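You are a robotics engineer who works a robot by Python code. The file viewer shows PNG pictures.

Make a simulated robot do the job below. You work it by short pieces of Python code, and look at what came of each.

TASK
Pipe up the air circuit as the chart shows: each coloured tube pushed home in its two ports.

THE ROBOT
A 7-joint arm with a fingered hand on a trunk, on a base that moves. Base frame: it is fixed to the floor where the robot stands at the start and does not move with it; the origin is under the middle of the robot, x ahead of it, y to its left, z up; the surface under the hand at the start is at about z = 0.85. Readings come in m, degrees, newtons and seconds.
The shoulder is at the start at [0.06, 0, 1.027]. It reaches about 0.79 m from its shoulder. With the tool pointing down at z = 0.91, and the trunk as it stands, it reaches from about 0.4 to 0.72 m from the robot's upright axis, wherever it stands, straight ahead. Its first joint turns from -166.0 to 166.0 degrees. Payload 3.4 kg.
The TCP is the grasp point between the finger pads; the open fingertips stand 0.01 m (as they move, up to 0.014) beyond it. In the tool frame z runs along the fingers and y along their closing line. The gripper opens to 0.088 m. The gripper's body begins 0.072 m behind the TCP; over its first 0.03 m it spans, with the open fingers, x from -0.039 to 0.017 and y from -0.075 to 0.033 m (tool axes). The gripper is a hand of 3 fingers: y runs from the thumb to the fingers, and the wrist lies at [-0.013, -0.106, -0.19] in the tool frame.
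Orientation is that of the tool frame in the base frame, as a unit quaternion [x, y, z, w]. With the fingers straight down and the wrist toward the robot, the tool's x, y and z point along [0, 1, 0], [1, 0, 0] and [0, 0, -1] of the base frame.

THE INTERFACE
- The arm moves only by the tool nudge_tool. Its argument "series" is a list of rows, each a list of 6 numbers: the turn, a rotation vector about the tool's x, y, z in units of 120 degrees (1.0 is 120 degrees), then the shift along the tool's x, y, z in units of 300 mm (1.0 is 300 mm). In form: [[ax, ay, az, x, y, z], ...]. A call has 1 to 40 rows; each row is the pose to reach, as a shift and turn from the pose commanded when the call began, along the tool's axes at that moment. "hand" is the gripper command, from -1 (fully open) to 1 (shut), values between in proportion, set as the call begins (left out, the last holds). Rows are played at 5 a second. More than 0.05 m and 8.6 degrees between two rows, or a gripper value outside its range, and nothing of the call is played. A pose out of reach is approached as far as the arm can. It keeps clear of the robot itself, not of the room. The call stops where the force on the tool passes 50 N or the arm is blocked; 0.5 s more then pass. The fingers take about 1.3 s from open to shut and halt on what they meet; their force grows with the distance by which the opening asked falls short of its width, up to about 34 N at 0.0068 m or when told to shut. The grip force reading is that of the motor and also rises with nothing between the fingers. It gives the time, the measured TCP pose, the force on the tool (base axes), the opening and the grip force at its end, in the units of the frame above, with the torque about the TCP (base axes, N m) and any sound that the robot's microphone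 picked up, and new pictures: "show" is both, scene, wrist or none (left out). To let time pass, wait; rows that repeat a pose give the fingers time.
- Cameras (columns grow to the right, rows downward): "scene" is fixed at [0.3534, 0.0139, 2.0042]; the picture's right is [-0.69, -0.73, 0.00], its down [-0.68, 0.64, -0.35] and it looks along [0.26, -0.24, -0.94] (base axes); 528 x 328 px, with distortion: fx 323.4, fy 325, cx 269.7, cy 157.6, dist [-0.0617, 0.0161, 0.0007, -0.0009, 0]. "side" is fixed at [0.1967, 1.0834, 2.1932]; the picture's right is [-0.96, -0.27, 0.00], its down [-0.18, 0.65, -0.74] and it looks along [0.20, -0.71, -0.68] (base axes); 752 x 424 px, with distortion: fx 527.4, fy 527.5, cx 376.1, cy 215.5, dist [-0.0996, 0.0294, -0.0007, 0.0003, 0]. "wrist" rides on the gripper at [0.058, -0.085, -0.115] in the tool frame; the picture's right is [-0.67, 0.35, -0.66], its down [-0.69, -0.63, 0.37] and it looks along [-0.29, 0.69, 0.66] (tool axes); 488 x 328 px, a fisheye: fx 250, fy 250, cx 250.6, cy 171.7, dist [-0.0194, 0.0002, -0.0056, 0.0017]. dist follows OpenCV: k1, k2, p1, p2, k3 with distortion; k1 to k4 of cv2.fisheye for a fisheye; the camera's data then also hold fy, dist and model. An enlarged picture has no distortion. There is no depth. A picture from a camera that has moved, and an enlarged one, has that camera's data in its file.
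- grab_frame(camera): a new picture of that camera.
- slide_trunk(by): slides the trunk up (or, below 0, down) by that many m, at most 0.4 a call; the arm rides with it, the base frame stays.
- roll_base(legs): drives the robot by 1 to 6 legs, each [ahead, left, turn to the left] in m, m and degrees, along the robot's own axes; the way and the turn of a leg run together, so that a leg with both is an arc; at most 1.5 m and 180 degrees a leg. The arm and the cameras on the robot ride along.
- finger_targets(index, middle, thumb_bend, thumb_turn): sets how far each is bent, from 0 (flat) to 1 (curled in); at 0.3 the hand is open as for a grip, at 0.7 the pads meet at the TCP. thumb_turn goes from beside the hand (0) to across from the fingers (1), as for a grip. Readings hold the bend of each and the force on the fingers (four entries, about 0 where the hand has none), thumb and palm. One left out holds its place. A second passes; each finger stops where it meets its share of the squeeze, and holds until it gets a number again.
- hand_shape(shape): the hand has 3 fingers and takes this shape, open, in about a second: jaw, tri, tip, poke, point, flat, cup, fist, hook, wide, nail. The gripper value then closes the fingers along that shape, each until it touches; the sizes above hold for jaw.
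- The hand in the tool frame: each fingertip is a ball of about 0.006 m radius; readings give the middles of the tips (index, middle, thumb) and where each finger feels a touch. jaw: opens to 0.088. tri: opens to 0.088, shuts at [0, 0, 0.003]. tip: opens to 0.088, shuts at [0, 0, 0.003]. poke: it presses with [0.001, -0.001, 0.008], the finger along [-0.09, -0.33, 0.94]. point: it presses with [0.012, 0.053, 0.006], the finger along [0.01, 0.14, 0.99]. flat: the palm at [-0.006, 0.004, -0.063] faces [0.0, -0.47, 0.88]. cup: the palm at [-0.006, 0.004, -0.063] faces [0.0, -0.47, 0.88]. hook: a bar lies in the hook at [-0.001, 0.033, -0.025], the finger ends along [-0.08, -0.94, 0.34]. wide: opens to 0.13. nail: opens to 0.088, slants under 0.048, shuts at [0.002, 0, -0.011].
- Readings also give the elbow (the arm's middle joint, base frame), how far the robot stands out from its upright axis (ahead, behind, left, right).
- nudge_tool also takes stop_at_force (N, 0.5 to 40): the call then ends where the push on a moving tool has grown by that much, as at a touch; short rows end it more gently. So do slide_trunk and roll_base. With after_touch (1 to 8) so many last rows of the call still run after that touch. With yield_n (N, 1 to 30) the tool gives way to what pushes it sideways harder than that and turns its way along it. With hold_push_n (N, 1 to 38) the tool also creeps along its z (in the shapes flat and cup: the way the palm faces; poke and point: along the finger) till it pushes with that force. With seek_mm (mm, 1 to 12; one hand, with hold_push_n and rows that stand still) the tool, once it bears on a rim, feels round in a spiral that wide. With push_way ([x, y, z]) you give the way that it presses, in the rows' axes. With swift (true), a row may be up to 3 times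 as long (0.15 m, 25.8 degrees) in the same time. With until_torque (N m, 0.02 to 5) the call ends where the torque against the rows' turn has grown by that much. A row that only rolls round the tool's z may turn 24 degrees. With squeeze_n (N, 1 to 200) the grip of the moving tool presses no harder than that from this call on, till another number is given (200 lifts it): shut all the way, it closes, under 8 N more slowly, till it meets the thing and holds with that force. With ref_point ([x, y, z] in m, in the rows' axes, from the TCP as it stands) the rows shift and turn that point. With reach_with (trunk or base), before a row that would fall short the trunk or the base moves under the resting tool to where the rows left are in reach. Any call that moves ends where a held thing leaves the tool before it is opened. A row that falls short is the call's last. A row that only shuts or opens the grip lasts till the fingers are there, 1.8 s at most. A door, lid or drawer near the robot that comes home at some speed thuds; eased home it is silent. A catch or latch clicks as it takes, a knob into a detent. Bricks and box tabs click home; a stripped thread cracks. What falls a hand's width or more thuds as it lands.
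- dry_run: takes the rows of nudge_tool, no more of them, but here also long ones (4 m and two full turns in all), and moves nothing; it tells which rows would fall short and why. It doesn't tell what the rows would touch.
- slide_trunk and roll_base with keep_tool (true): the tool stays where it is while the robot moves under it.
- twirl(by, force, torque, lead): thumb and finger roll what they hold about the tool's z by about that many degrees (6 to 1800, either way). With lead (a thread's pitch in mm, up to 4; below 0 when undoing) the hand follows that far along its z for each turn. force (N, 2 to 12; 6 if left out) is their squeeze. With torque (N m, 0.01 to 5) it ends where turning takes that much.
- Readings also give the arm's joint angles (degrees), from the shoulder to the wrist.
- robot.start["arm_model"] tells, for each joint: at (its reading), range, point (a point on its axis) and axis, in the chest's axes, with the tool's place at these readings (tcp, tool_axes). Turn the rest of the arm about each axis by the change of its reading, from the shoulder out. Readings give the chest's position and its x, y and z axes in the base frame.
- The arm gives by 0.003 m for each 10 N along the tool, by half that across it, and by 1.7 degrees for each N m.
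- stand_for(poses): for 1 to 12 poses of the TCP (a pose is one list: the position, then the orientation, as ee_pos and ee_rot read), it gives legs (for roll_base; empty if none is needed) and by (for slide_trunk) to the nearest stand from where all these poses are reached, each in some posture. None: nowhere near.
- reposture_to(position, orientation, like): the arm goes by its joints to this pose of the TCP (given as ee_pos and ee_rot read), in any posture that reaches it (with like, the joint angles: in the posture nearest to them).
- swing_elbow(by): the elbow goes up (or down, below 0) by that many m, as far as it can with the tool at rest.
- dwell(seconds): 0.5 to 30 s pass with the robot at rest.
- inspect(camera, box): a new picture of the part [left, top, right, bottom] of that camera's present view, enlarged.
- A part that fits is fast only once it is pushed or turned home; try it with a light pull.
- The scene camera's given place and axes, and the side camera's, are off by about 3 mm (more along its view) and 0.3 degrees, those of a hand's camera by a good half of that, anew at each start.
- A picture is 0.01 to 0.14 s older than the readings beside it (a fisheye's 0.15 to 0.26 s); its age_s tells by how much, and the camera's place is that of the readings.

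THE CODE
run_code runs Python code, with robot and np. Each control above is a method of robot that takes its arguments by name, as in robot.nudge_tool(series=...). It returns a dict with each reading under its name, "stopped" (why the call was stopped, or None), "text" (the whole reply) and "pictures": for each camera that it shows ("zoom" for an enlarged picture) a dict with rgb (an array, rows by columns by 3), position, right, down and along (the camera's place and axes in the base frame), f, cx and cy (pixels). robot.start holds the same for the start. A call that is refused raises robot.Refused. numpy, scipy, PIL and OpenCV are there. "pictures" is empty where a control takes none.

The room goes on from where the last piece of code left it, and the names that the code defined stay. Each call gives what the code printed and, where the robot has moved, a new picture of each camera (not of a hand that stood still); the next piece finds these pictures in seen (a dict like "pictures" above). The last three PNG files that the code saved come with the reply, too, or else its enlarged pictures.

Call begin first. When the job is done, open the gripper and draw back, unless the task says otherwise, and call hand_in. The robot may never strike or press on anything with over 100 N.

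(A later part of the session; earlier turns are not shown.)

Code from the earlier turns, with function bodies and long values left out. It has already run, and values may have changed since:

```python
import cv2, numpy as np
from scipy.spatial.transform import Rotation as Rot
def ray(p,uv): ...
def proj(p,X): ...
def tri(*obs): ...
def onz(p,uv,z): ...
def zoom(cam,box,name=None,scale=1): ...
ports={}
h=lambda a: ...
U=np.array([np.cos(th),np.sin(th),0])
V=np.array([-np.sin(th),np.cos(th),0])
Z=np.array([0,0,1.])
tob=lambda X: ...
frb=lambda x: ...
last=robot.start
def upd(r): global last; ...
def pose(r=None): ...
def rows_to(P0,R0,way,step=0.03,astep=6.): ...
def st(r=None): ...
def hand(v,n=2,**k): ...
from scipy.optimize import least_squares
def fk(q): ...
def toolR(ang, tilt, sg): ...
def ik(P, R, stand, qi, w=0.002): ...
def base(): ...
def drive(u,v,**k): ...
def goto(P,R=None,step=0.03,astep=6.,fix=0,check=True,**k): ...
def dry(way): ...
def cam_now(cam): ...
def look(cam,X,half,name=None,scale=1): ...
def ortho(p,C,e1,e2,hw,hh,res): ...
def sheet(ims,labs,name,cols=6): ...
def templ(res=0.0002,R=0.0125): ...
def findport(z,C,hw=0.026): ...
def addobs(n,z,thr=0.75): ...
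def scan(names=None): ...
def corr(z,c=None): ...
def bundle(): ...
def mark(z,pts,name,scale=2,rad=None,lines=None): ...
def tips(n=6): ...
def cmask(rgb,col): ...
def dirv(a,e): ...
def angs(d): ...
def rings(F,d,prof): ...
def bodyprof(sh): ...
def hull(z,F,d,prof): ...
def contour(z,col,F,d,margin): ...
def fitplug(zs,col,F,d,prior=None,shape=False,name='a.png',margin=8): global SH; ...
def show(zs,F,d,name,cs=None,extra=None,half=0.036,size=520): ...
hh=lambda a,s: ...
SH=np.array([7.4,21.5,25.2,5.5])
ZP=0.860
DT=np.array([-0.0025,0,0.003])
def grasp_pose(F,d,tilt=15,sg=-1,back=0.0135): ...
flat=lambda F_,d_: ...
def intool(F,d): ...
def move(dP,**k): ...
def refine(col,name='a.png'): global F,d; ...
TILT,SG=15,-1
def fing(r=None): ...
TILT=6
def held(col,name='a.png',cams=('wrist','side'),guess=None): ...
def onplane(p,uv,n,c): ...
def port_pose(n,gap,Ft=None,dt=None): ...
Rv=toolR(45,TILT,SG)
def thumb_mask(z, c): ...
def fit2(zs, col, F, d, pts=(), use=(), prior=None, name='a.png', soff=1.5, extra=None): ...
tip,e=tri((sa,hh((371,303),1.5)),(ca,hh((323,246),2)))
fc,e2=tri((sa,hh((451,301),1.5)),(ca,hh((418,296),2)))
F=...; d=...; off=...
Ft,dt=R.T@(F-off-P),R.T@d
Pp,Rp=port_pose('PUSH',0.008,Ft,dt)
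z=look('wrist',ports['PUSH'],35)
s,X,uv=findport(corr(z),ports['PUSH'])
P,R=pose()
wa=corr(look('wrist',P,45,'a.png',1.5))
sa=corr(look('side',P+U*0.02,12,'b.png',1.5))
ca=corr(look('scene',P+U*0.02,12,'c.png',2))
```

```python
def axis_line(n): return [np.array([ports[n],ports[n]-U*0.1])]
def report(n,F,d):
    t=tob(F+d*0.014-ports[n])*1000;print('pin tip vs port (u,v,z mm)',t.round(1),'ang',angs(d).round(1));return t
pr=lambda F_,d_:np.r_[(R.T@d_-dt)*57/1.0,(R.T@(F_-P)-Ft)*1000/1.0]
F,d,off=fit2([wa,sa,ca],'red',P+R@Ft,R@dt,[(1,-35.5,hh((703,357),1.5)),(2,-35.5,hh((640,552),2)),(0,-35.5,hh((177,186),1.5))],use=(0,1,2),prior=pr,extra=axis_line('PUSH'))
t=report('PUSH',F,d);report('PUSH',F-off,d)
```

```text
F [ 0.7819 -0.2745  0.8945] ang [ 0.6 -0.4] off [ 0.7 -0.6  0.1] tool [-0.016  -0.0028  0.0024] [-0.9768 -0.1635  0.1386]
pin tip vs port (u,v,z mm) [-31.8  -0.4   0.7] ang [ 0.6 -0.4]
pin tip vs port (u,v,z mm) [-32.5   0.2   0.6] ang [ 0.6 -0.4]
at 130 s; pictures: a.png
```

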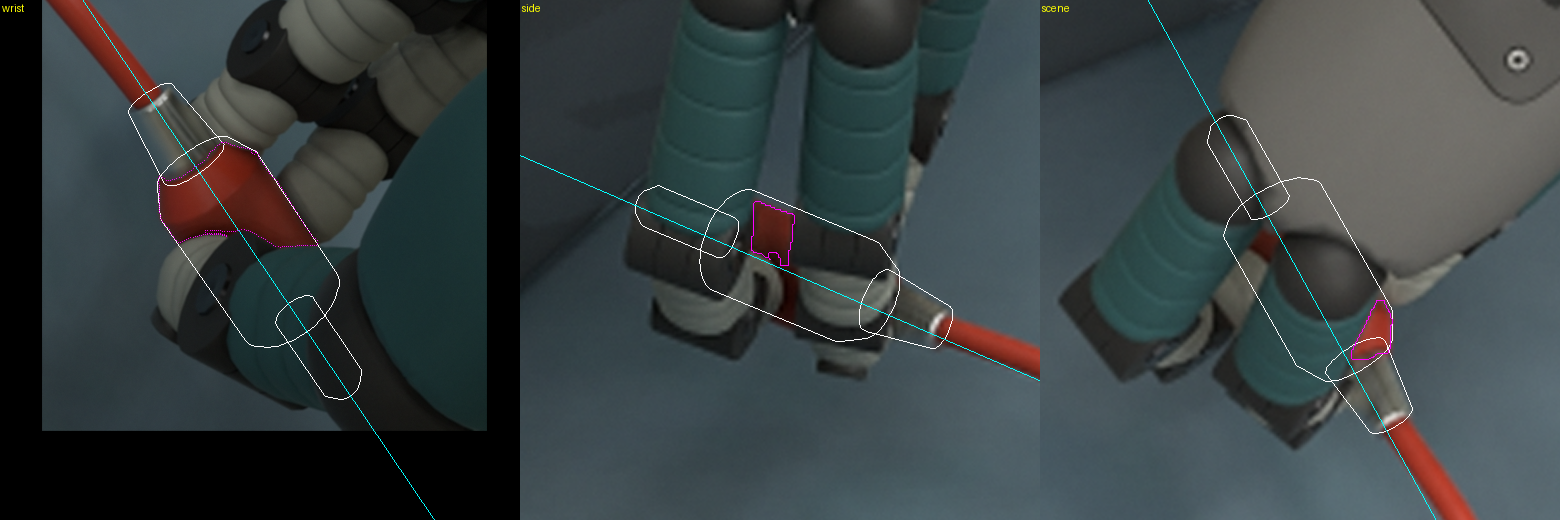

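```python
P,R=pose();Ft,dt=R.T@(F-off/2-P),R.T@d
def tipnow(n):
    P,R=pose();return (tob(P+R@(Ft+dt*0.014)-ports[n])*1000).round(1)
def sounds(r): 
    l=[x for x in r['text'].split('\n') if 'sound' in x.lower() or 'click' in x.lower() or 'heard' in x.lower()]
    if l: print('  >>',l)
move(frb([0.027,0.0001,-0.0006]),step=0.006,stop_at_force=4);upd(robot.dwell(seconds=0.5));print(tipnow('PUSH'));st()
t=tipnow('PUSH')/1000
r=move(frb([0.002,-t[1],-t[2]]),step=0.002);print(tipnow('PUSH'))
r=move(U*0.012,step=0.001,stop_at_force=3,check=False);print(tipnow('PUSH'));st();fing();sounds(r)
P,R=pose()
wa=corr(look('wrist',P,45));sa=corr(look('side',P,12));ca=corr(look('scene',P,12))
show([wa,sa,ca],P+R@Ft,R@dt,'a.png',None,axis_line('PUSH'))
```

```text
[-3.4 -1.   2.4]
t 132.2 uvz [ 0.7935 -0.2749  0.8963] F(uvz) [-0.3  0.3 -1. ] w 0.0089 gf 10.0 stop None
[-2.8  0.9 -0.6]
[ 6.   0.6 -0.3]
t 135.5 uvz [ 0.803  -0.2732  0.8936] F(uvz) [-0.3 -0.6 -0.1] w 0.0081 gf 13.7 stop stopped in row 11: the force on the tool changed by as much as was asked; the commanded pose now lies on the row's line, as far along as the tool got
w 0.0081 gf 13.7 ff [4.2, 8.5, 0.1, 0.0, 13.4, 0.0] tips [[0.0081, 0.0065, 0.0034], [-0.0059, 0.0077, 0.0016], [-0.001, -0.0133, 0.0016]] touch [[0.0067, 0.0062, 0.0022], [-0.0052, 0.0051, 0.0023], [-0.0014, -0.0087, 0.003]]
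at 136 s; pictures: scene, wrist, side, a.png
```

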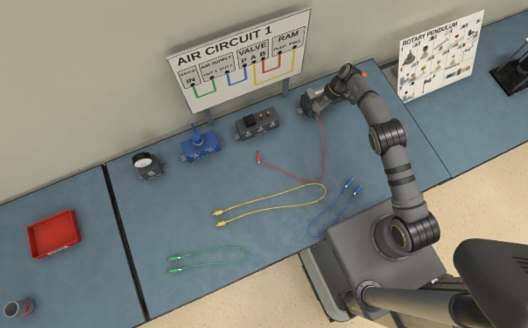

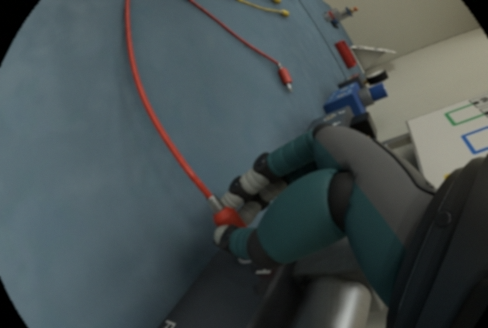

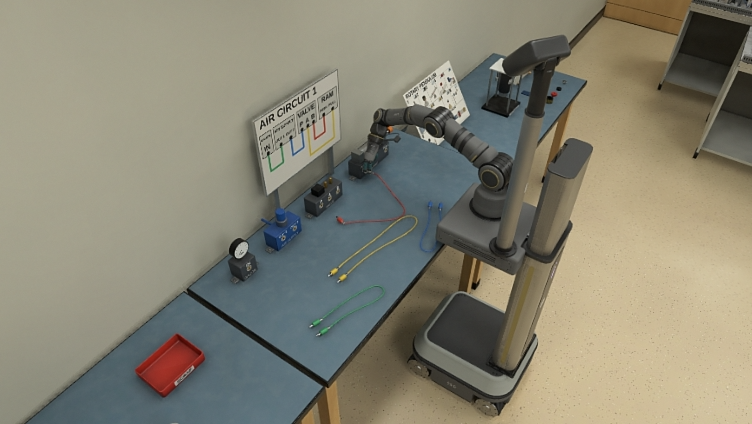

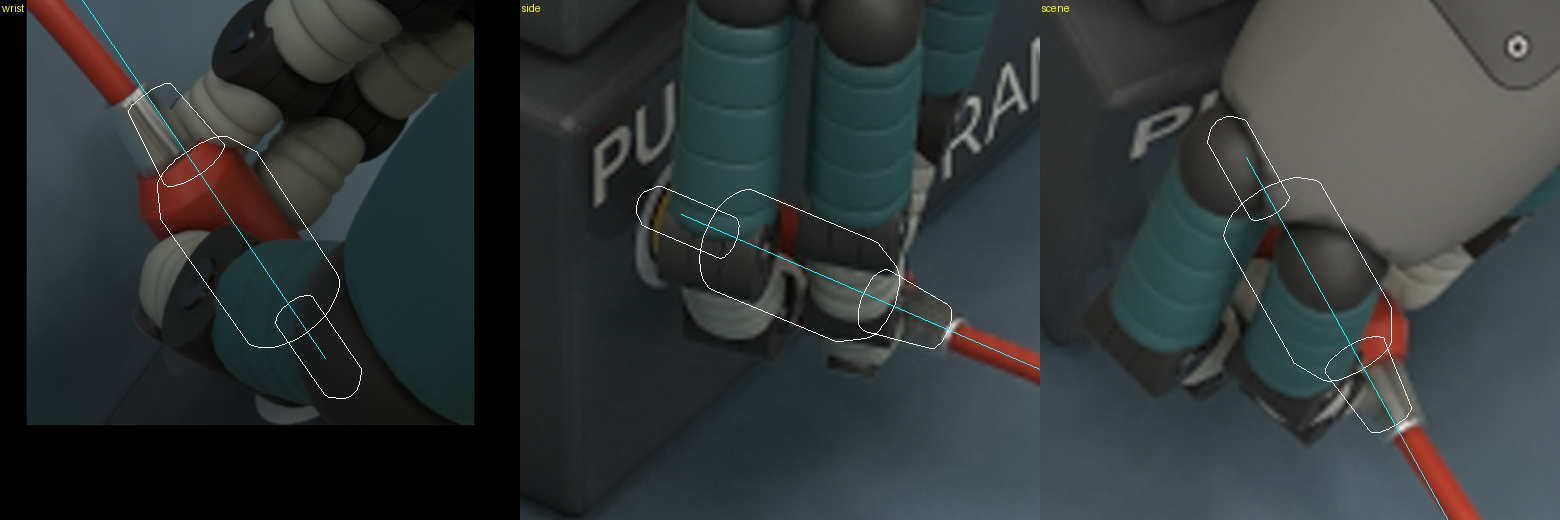

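```python
def step_in(n,mm,**k):
    P,R=pose();rows=rows_to(P,R,[(P+U*mm/1000,R)],0.001);rows+= [rows[-1]]*2
    r=upd(robot.nudge_tool(series=rows,**k));print(tipnow(n),'F',tob(r.get('mean force',r['contact_force'])).round(1),'w',r['grip_width'],'gf',r['grip_force'],'ff',np.array(r['finger forces'])[[0,1,4]],r['stopped'] and 'STOP');sounds(r);return r
for i in range(3):
    r=step_in('PUSH',2,stop_at_force=10)
    if r['stopped']:break
fing()
P,R=pose()
wa=corr(look('wrist',P,45));sa=corr(look('side',P,12));ca=corr(look('scene',P,12))
show([wa,sa,ca],ports['PUSH'],U,'a.png',None,axis_line('PUSH'))
```

```text
[5.1 0.1 0.2] F [-3.6 -0.1 -0.7] w 0.0086 gf 14.0 ff [ 4.2  8.  12.3] None
[8.2 0.6 0.2] F [-2.7 -0.6  0.6] w 0.008 gf 14.4 ff [ 4.2  8.7 12.3] None
[9.8 1.2 0.9] F [-4.9 -0.9  1.5] w 0.008 gf 14.2 ff [ 4.6  8.8 13.2] None
w 0.008 gf 14.2 ff [4.6, 8.8, 0.1, 0.0, 13.2, 0.1] tips [[0.0081, 0.0065, 0.0034], [-0.0062, 0.009, 0.0026], [-0.0003, -0.0123, 0.0024]] touch [[0.0081, 0.0068, 0.0031], [-0.0055, 0.0046, 0.0034], [0.0002, -0.0082, 0.0032]]
at 139 s; pictures: scene, wrist, side, a.png
```

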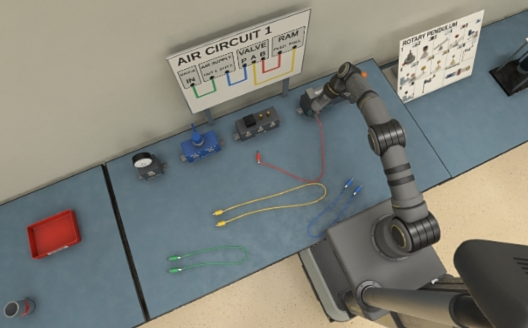

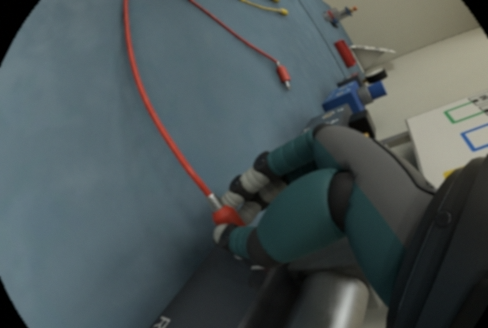

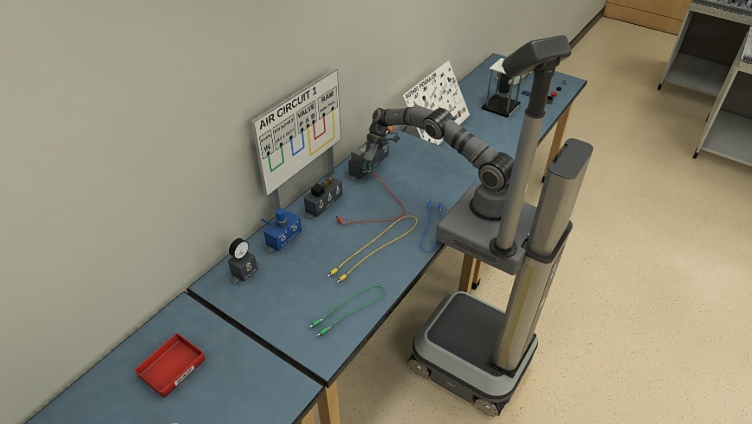

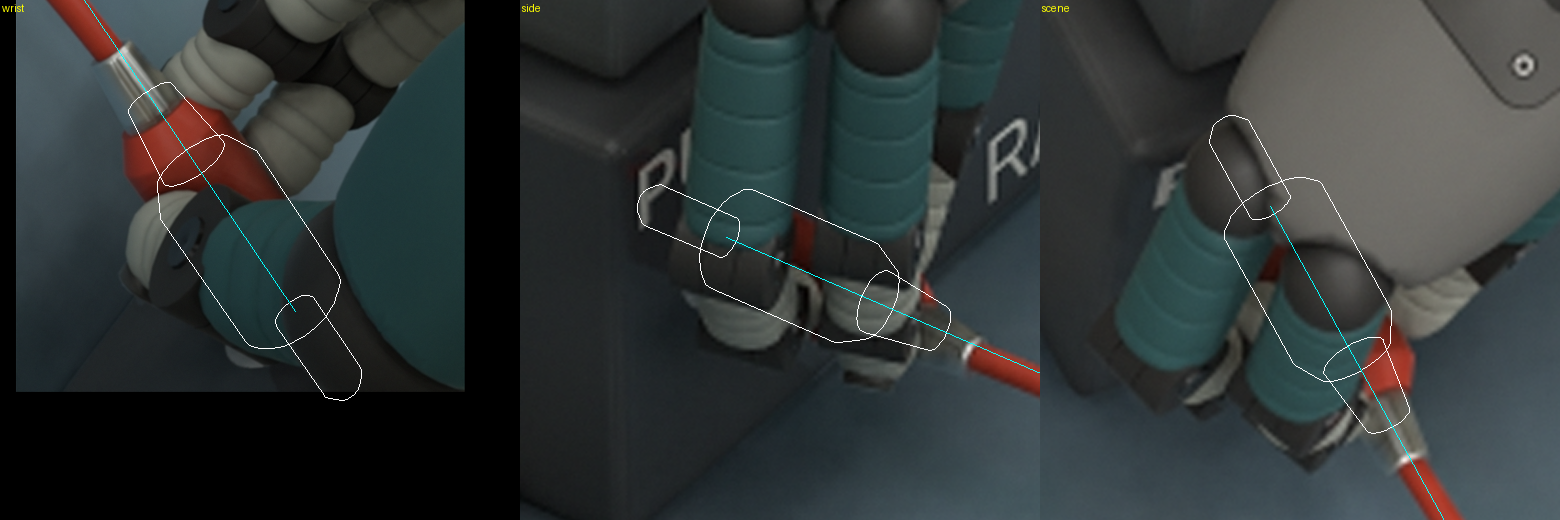

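```python
for i in range(4):
    r=step_in('PUSH',2,stop_at_force=12)
    if r['stopped'] or tob(r.get('mean force',r['contact_force']))[0]<-14:break
fing()
P,R=pose()
wa=corr(look('wrist',P,45));sa=corr(look('side',P,12));ca=corr(look('scene',P,12))
show([wa,sa,ca],ports['PUSH'],U,'a.png',None,axis_line('PUSH'))
```

```text
[10.8  1.4 -0. ] F [-6.6 -1.1  1.6] w 0.0079 gf 13.7 ff [ 5.1  8.5 13. ] None
[11.3  2.4  0.6] F [-9.5 -1.2  1.2] w 0.0083 gf 14.3 ff [ 5.6  8.5 13.7] None
[12.1  1.1  1. ] F [-14.7  -1.2   2.2] w 0.0084 gf 14.3 ff [ 6.2  8.3 13.8] None
w 0.0084 gf 14.3 ff [6.2, 8.3, 0.0, 0.0, 13.8, 0.1] tips [[0.0079, 0.008, 0.0043], [-0.0076, 0.0082, 0.0031], [0.0014, -0.0106, 0.0024]] touch [[0.0073, 0.0082, 0.0031], [-0.0049, 0.0054, 0.003], [0.0013, -0.0087, 0.0033]]
at 142 s; pictures: scene, wrist, side, a.png
```

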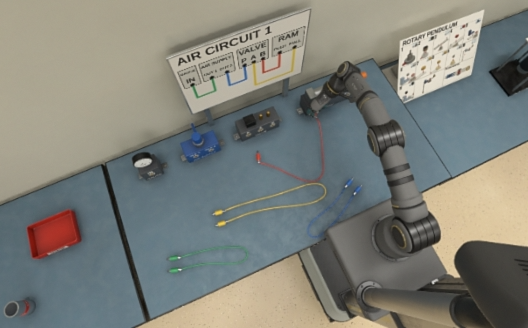

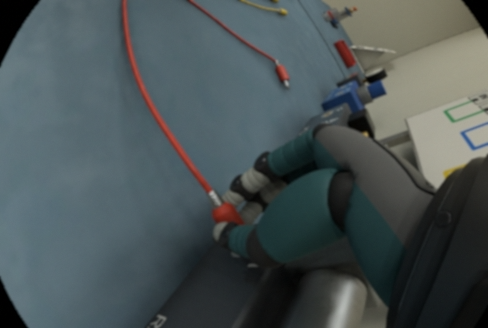

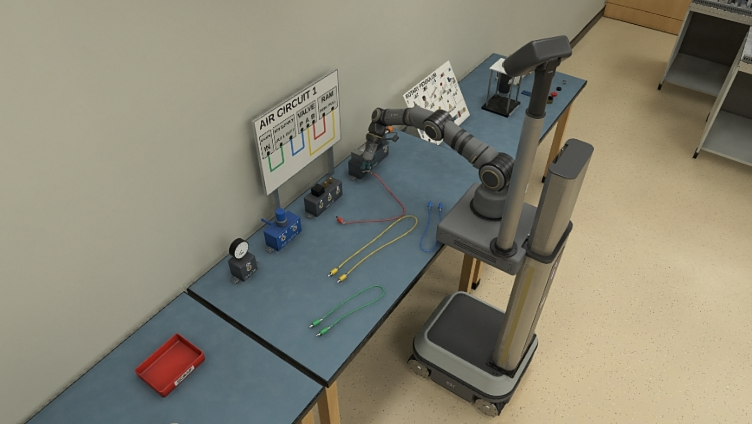

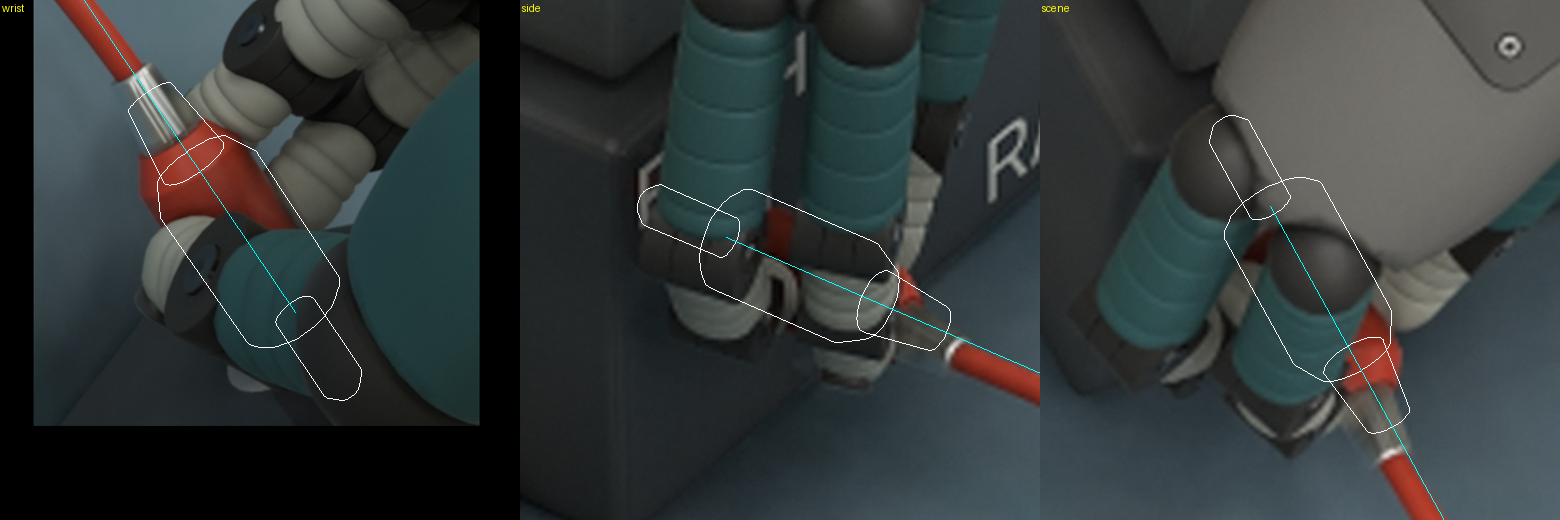

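```python
move(-V*0.001-Z*0.0000);print(tipnow('PUSH'));st()
for i in range(2):
    r=step_in('PUSH',1.5,stop_at_force=12)
    if r['stopped'] or tob(r.get('mean force',r['contact_force']))[0]<-22:break
fing();print(r['moment'])
P,R=pose()
wa=corr(look('wrist',P,45));sa=corr(look('side',P,12));ca=corr(look('scene',P,12))
show([wa,sa,ca],ports['PUSH'],U,'a.png',None,axis_line('PUSH'))
```

```text
[12.7  0.9  1.4]
t 142.2 uvz [ 0.8096 -0.2731  0.8955] F(uvz) [-13.7  -0.4   1.4] w 0.008 gf 13.8 stop None
[16.5  1.4  0.4] F [-10.9   0.1   0.8] w 0.008 gf 13.7 ff [ 5.   9.  12.1] None
  >> ['heard: snap']
[16.8  1.4  0.3] F [-11.6  -0.2   1.4] w 0.0079 gf 14.3 ff [ 5.2  9.  12.5] None
w 0.0079 gf 14.3 ff [5.2, 9.0, 0.0, 0.0, 12.5, 0.0] tips [[0.0079, 0.008, 0.0043], [-0.0065, 0.0092, 0.0028], [0.0004, -0.0114, 0.0023]] touch [[0.0073, 0.008, 0.0046], [-0.0067, 0.0048, 0.0023], [0.0008, -0.0082, 0.0036]]
[0.01, 0.05, 0.01]
at 144 s; pictures: scene, wrist, side, a.png
```

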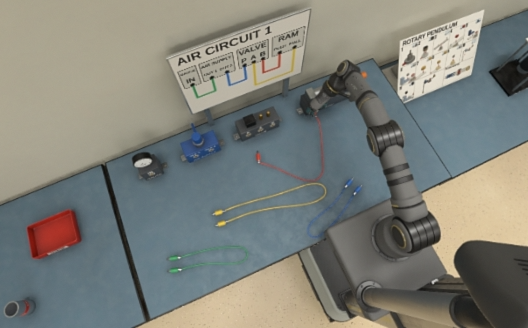

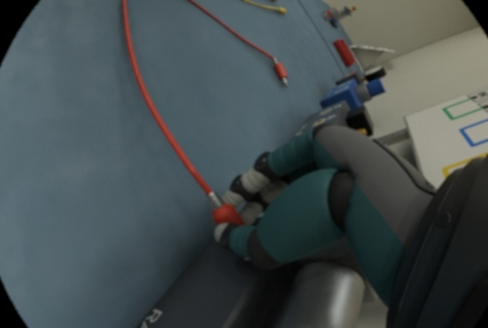

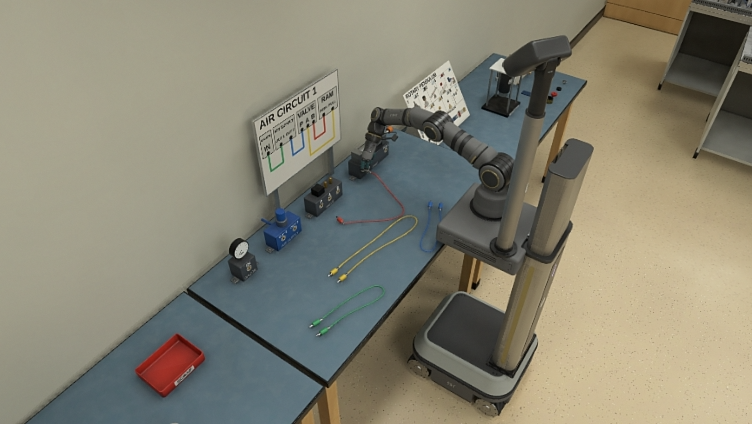

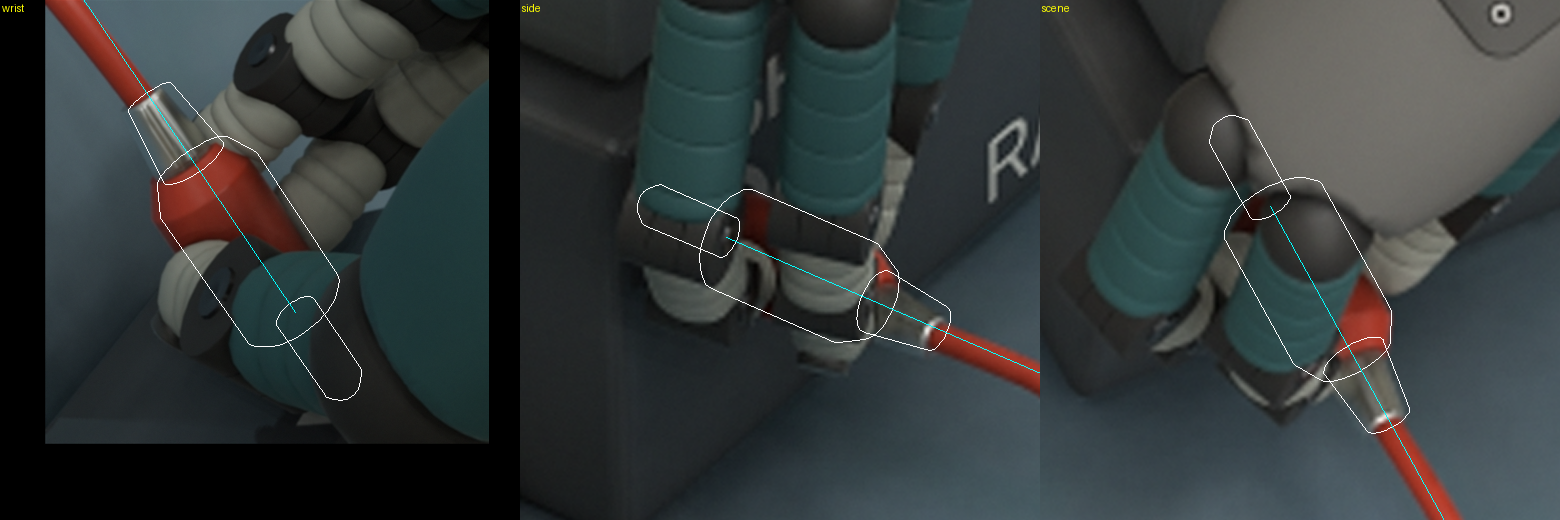

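```python
def mf(r=None):
    r=r or last;return tob(r.get('mean force',r['contact_force']))
def pull_test(n):
    for i in range(10):
        f=mf()[0]
        if f>2.5:break
        step_in(n,-2 if f<-6 else -1)
    step_in(n,0.7)
pull_test('PUSH')
hand(0.36,4);st()
move(frb([-0.004,0,0.012]),step=0.004,stop_at_force=4)
move(frb([-0.035,0,0.04]),step=0.01,stop_at_force=5);upd(robot.dwell(seconds=0.5));st()
def verify(n,col,name='a.png'):
    zs=[corr(look(c,ports[n]-U*0.012,hf)) for c,hf in(('wrist',40),('side',10),('scene',10)) ]
    show(zs,ports[n],U,name,None,axis_line(n));return zs
zs=verify('PUSH','red')
```

```text
[16.5  1.   0.8] F [-7.1 -0.2  2.3] w 0.0079 gf 14.8 ff [ 4.4  9.2 13. ] None
[16.2  0.9  0.7] F [-5.  -1.   2.6] w 0.0079 gf 14.2 ff [ 4.3  9.3 13.2] None
[14.  -1.1  0.5] F [-2.  -0.1  0.8] w 0.0077 gf 13.8 ff [ 3.7  9.6 12.3] None
[13.9  0.8  1.2] F [1.1 0.1 0.8] w 0.0076 gf 13.7 ff [ 3.2  9.5 12.2] None
[13.9  1.   1.1] F [1.9 0.2 1. ] w 0.0077 gf 13.8 ff [ 3.1  9.3 12.3] None
[13.5  0.6  0.8] F [3.7 1.8 2.5] w 0.0076 gf 14.2 ff [ 3.2 10.1 12.1] None
[13.4  0.7  0.8] F [4.5 0.1 1.8] w 0.0076 gf 13.8 ff [ 3.   9.5 11.9] None
t 152.2 uvz [ 0.8102 -0.2749  0.8951] F(uvz) [ 0.4 -0.4 -0.4] w 0.0282 gf 0.0 stop None
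t 156.7 uvz [ 0.7713 -0.275   0.9448] F(uvz) [-0.2 -0.2 -0.6] w 0.0282 gf 0.1 stop None
at 157 s; pictures: scene, wrist, side, a.png
```

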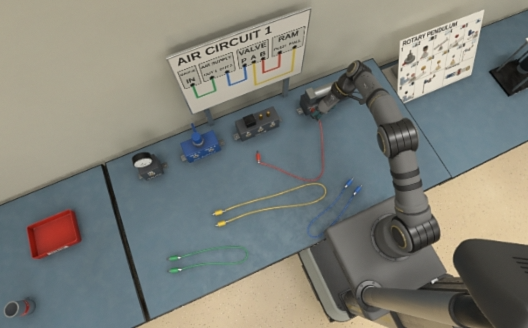

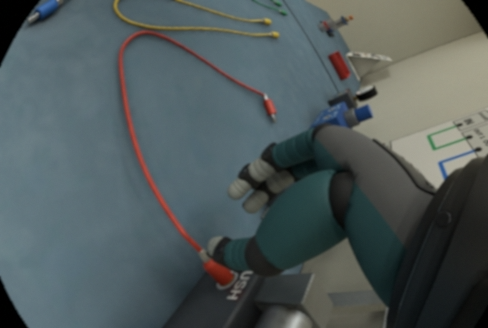

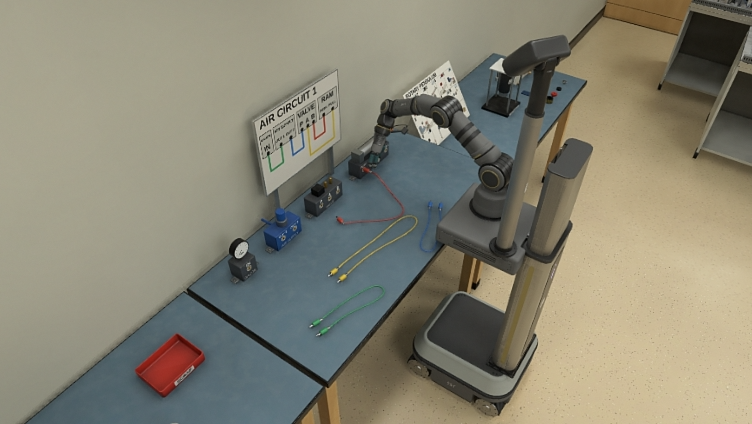

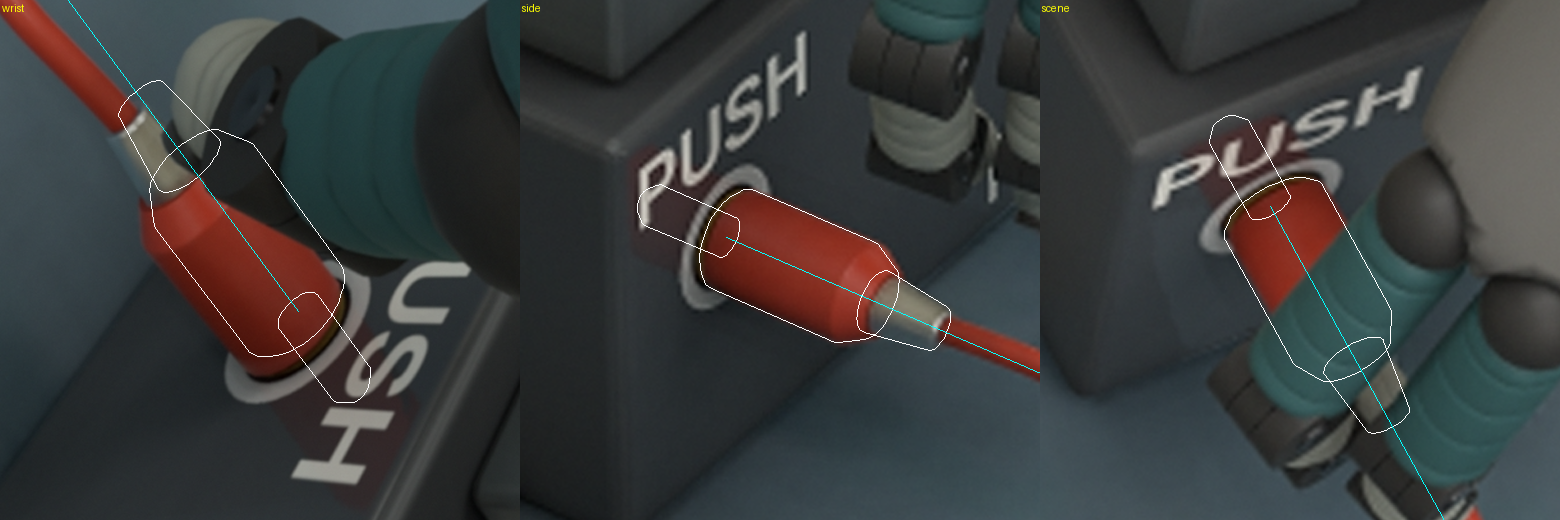

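```python
DT=np.array([-0.0002,0,0.003])
goto(frb([0.70,-0.25,0.98]),toolR(0,TILT,SG),step=0.02)
drive(0.22,-0.17)
def find(col,uv,ang,cams=('scene','side'),name='a.png',rad=0.03):
    global F,d
    C=frb([uv[0],uv[1],ZP]);zs=[corr(look(c,C,dict(scene=16,side=14,wrist=60)[c])) for c in cams]
    res=0.0004;im=ortho(zs[0],C,U,V,rad,rad,res);m=cmask(im,col);dtf=cv2.distanceTransform(m,cv2.DIST_L2,5)
    n,lab,stt,cen=cv2.connectedComponentsWithStats((dtf>0.0045/res).astype(np.uint8))
    cen=cen[1:]*res-rad;c=cen[np.argmin(np.linalg.norm(cen,axis=1))]
    d=dirv(ang,0);F=C+U*c[0]+V*c[1]+d*0.012
    F,d=fitplug(zs,col,F,d,prior=lambda F_,d_:np.array([(F_[2]-ZP)*1000*3,angs(d_)[1]*10]),name=name)
    print(col,'at',tob(F),'ang',angs(d).round(1));return F,d
scc=dict(robot.start['pictures']['scene']);scc['cam']='scene';scc=corr(scc)
sdd=dict(robot.start['pictures']['side']);sdd['cam']='side';sdd=corr(sdd)
px=lambda u,v:tob(onz(scc,(u,v),ZP))[:2]
print(px(258,156))
find('red',px(258,156),-15)
```

```text
base [ 0.2211 -0.1637  0.19  ] None
[ 0.7462 -0.0073]
red at [ 0.7539 -0.0101  0.8604] ang [-17.1  -0. ]
at 160 s; pictures: scene, wrist, side, a.png
```

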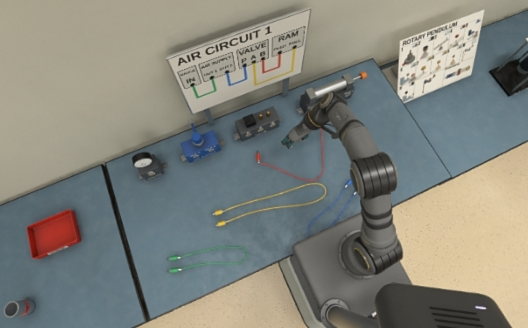

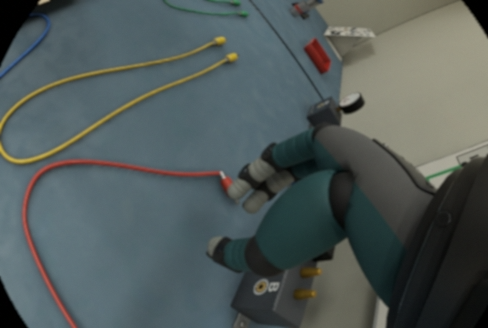

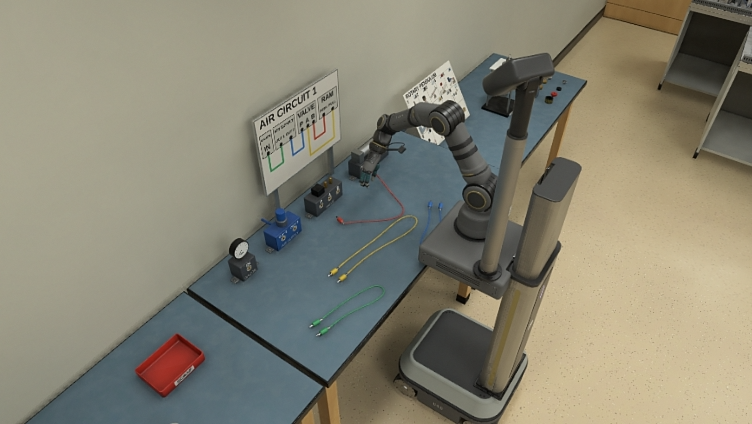

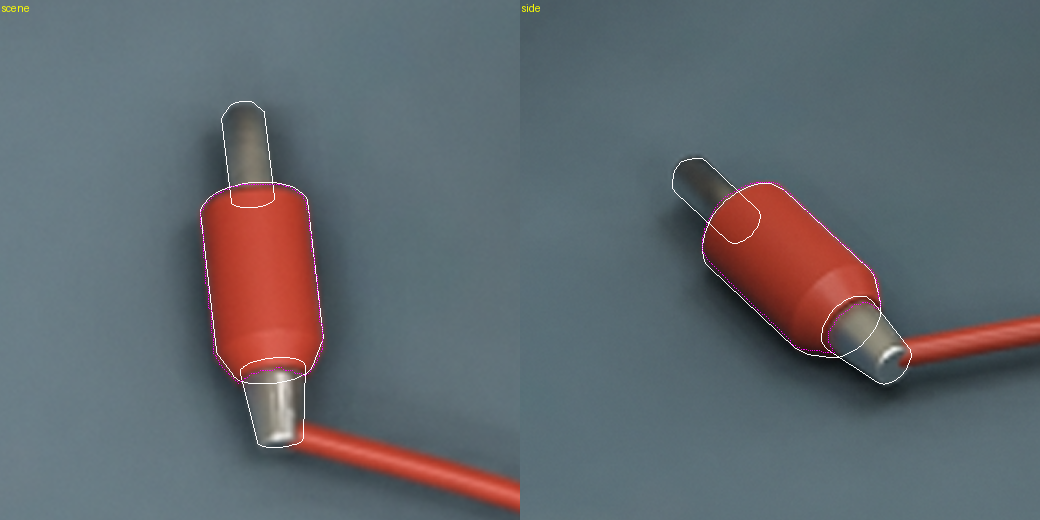

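```python
TILT=5
def refine(col,name='a.png'):
    global F,d
    wa=corr(look('wrist',F-d*0.01,45));wa['tips']=last['fingertips']
    a0=angs(d)[0]
    pr=lambda F_,d_:np.array([(F_[2]-ZP)*1000*5,angs(d_)[1]*10,(angs(d_)[0]-a0)*0.5])
    import io,contextlib
    with contextlib.redirect_stdout(io.StringIO()):
        F1,d1=fitplug([wa],col,F,d,prior=pr,name=None)
        F,d,_=fit2([wa],col,F1,d1,use=(0,),prior=pr,name=name,soff=0.01)
    Pg,Rg=grasp_pose(F,d,TILT,SG);P,R=pose()
    print('plug',tob(F),angs(d).round(1),'err tool mm',(R.T@(Pg-P)*1000).round(1),'rot',np.degrees(Rot.from_matrix(Rg@R.T).as_rotvec()).round(1))
    return Pg,Rg
def approach(col):
    Pg,Rg=grasp_pose(F,d,TILT,SG)
    goto(Pg+Z*0.03,Rg,step=0.02,fix=1);upd(robot.dwell(seconds=0.5))
    Pg,Rg=refine(col,None)
    r=goto(Pg+Z*0.004,Rg,step=0.006,stop_at_force=4);upd(robot.dwell(seconds=0.5))
    if r['stopped']: st();fing();return
    for i in range(4):
        Pg,Rg=refine(col);e=Pg-pose()[0];e[2]=0
        if np.linalg.norm(e)<0.0009 or i==3:break
        move(e*0.7);upd(robot.dwell(seconds=0.5))
    st();print(last['joint angles'])
approach('red')
```

```text
plug [ 0.7551 -0.0091  0.8601] [-16.6  -0. ] err tool mm [ 2.5  0.4 29.1] rot [-0.2  0.1  0.4]
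plug [ 0.7552 -0.0108  0.86  ] [-16.7   0. ] err tool mm [-2.4 -0.2  4.1] rot [ 0.3 -0.3 -0.3]
plug [ 0.7552 -0.0093  0.8601] [-16.7  -0. ] err tool mm [-0.1 -0.5  4.4] rot [ 0.3 -0.3 -0.3]
t 166.5 uvz [ 0.7415 -0.0047  0.8674] F(uvz) [0.7 0.2 0.5] w 0.0282 gf 0.1 stop None
[-14.5, 45.6, -8.5, 95.0, -111.4, -39.6, 59.2]
at 166 s; pictures: scene, wrist, side, a.png
```

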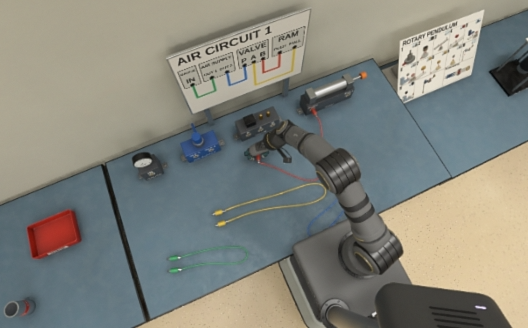

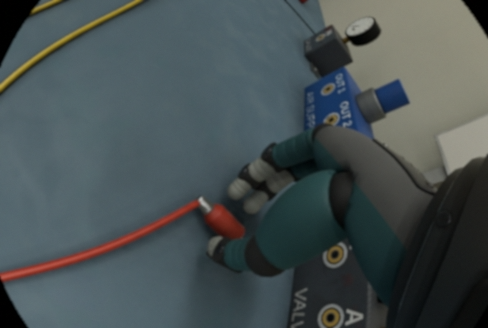

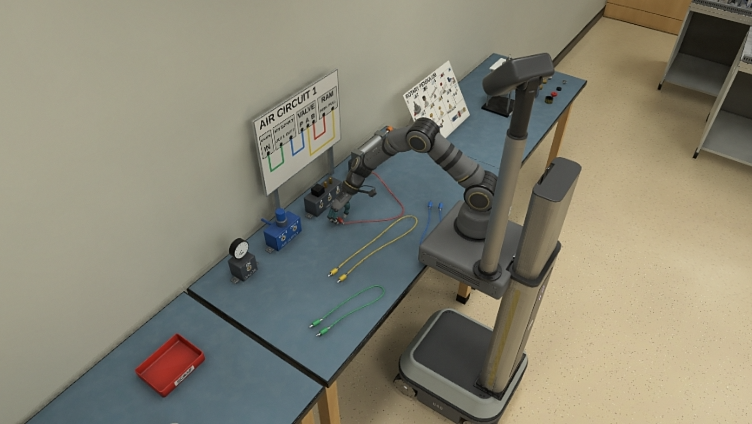

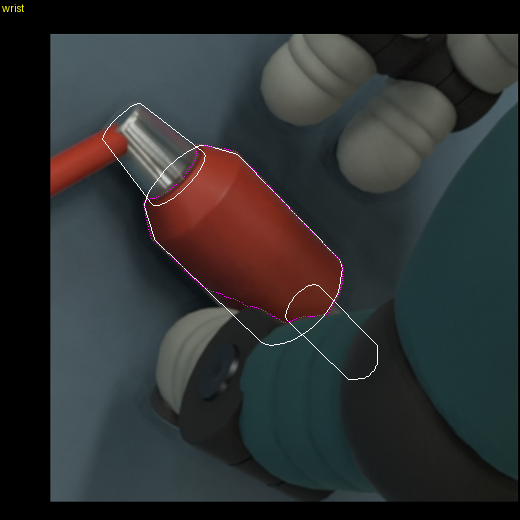

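```python
def grab(col):
    r=hand(0.45,10,hold_push_n=4.5);st();fing()
    if mf()[2]<2.5: r=hand(0.45,6,hold_push_n=4.5);st();fing()
    refine(col,'b.png')
    r=hand(1,8,hold_push_n=4.5,squeeze_n=5);st();fing()
    move(Z*0.004,step=0.002);move(Z*0.008,step=0.004);upd(robot.dwell(seconds=0.5));st();fing()
    P,R=pose();corr(look('wrist',P,45,'a.png',1.2))
grab('red')
```

```text
t 168.6 uvz [ 0.7434 -0.0053  0.8603] F(uvz) [1.5 0.4 2.8] w 0.023 gf 0.0 stop None
w 0.023 gf 0.0 ff [3.7, 0.1, 0.0, 0.0, 0.0, 0.0] tips [[0.0073, 0.018, 0.0031], [-0.0077, 0.0184, 0.0037], [-0.0004, -0.0187, 0.0034]] touch [[0.0112, 0.0179, 0.0098], None, None]
t 170.2 uvz [ 0.7436 -0.0055  0.8607] F(uvz) [0.6 0.5 5.1] w 0.0222 gf 0.0 stop None
w 0.0222 gf 0.0 ff [5.2, 0.0, 0.1, 0.0, 0.1, 0.1] tips [[0.0082, 0.0181, 0.0048], [-0.0077, 0.0184, 0.0037], [-0.0004, -0.0187, 0.0034]] touch [[0.0106, 0.0195, 0.0099], None, None]
plug [ 0.7541 -0.011   0.8601] [-16.7  -0. ] err tool mm [ 2.1 -2.3 -2.5] rot [ 0.  -0.2 -0. ]
t 172.5 uvz [ 0.7432 -0.0052  0.8601] F(uvz) [-1.1  1.3  4.1] w 0.0104 gf 4.9 stop None
w 0.0104 gf 4.9 ff [6.3, 2.8, 0.0, 0.0, 6.0, 0.0] tips [[0.0081, 0.0104, 0.0031], [-0.0069, 0.0099, 0.0037], [0.0003, -0.0128, 0.0016]] touch [[0.01, 0.008, 0.0069], [-0.007, 0.0064, 0.0026], [0.0003, -0.0095, 0.0019]]
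t 174.9 uvz [ 0.7432 -0.0067  0.8711] F(uvz) [-0.4  0.6  0.8] w 0.0103 gf 4.9 stop None
w 0.0103 gf 4.9 ff [2.9, 2.8, 0.0, 0.0, 5.8, 0.0] tips [[0.0081, 0.0104, 0.0031], [-0.0069, 0.0099, 0.0037], [0.0003, -0.0128, 0.0016]] touch [[0.0073, 0.006, 0.003], [-0.0066, 0.0067, 0.003], [-0.0006, -0.0086, 0.0031]]
at 175 s; pictures: scene, wrist, side, b.png, a.png
```

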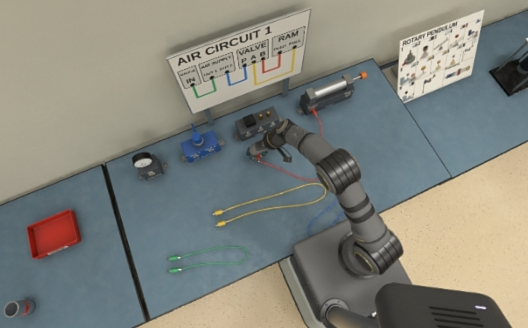

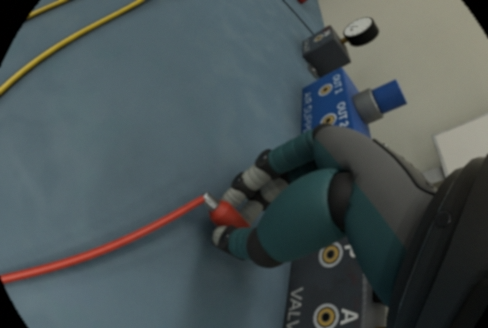

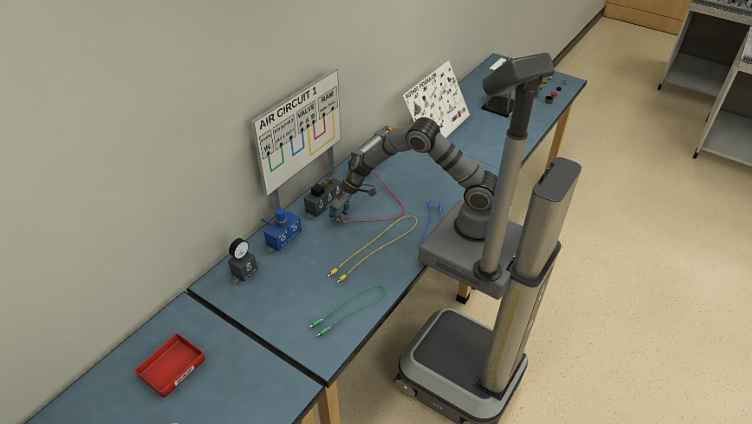

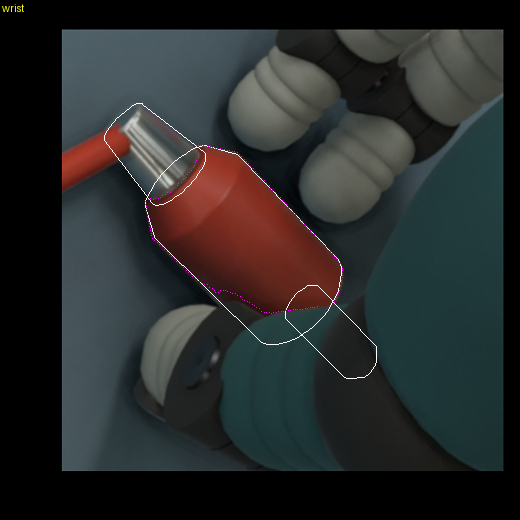

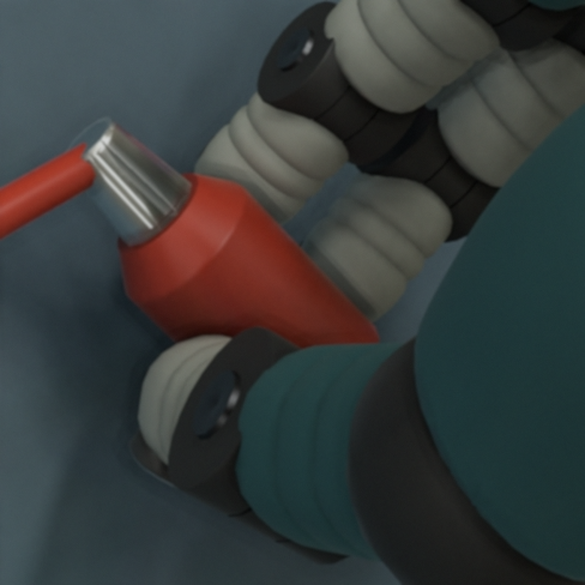

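```python
def tighten(levels=(8,11,14)):
    for s in levels: hand(1,3,squeeze_n=s)
    fing()
tighten()
move(Z*0.03,step=0.008)
goto(frb([0.73,-0.07,0.90]),toolR(35,TILT,SG),step=0.012,astep=4);upd(robot.dwell(seconds=0.7));st();fing();print(last['joint angles'])
def three(C=None):
    P,R=pose();C=P if C is None else C
    zs=[corr(look('wrist',P,45)),corr(look('side',C,12)),corr(look('scene',C,12))];zs[0]['tips']=last['fingertips'];return zs
def first_guess(col,zs):
    P,R=pose();tp=np.array(last['fingertips']);yc=((tp[0,1]+tp[1,1])/2+tp[2,1])/2
    t=np.radians(TILT);dt=np.array([SG*np.cos(t),0,np.sin(t)]);Ft=DT+[0,yc,0]+dt*0.013
    pr=lambda F_,d_:np.r_[(R.T@(F_-d_*0.013-P)-(Ft-dt*0.013))*1000*[0.05,0.7,0.7],(R.T@d_-dt)*57*0.2]
    return P+R@Ft,R@dt,pr
zs=three();F,d,pr=first_guess('red',zs)
F,d,off=fit2(zs,'red',F,d,use=(0,1,2),prior=pr)
```

```text
w 0.0082 gf 14.1 ff [6.8, 6.9, 0.0, 0.0, 13.5, 0.0] tips [[0.0073, 0.0099, 0.0039], [-0.008, 0.0105, 0.0028], [-0.0008, -0.012, 0.0024]] touch [[0.0072, 0.0077, 0.0035], [-0.0085, 0.0062, 0.0039], [-0.0001, -0.008, 0.0026]]
!! goto: stopped None err 0.0044 0.2 [-7.6, 54.5, -11.9, 71.1, -137.6, -80.1, 35.5]
t 182.5 uvz [ 0.7265 -0.0721  0.902 ] F(uvz) [ 0.7 -0.4 -0.4] w 0.0081 gf 13.9 stop None
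w 0.0081 gf 13.9 ff [6.8, 6.7, 0.0, 0.0, 13.5, 0.1] tips [[0.0073, 0.0099, 0.0039], [-0.008, 0.0105, 0.0028], [-0.0008, -0.012, 0.0024]] touch [[0.0069, 0.0064, 0.0035], [-0.0079, 0.0069, 0.0044], [0.0005, -0.0084, 0.0035]]
[-7.7, 54.5, -11.9, 71.1, -137.7, -80.1, 35.5]
F [ 0.7371 -0.0652  0.901 ] ang [33.6 -0.1] off [-0.4  0.2  0.8] tool [-0.0126 -0.0007  0.0029] [-0.9956 -0.0208  0.0909]
at 182 s; pictures: scene, wrist, side, a.png
```

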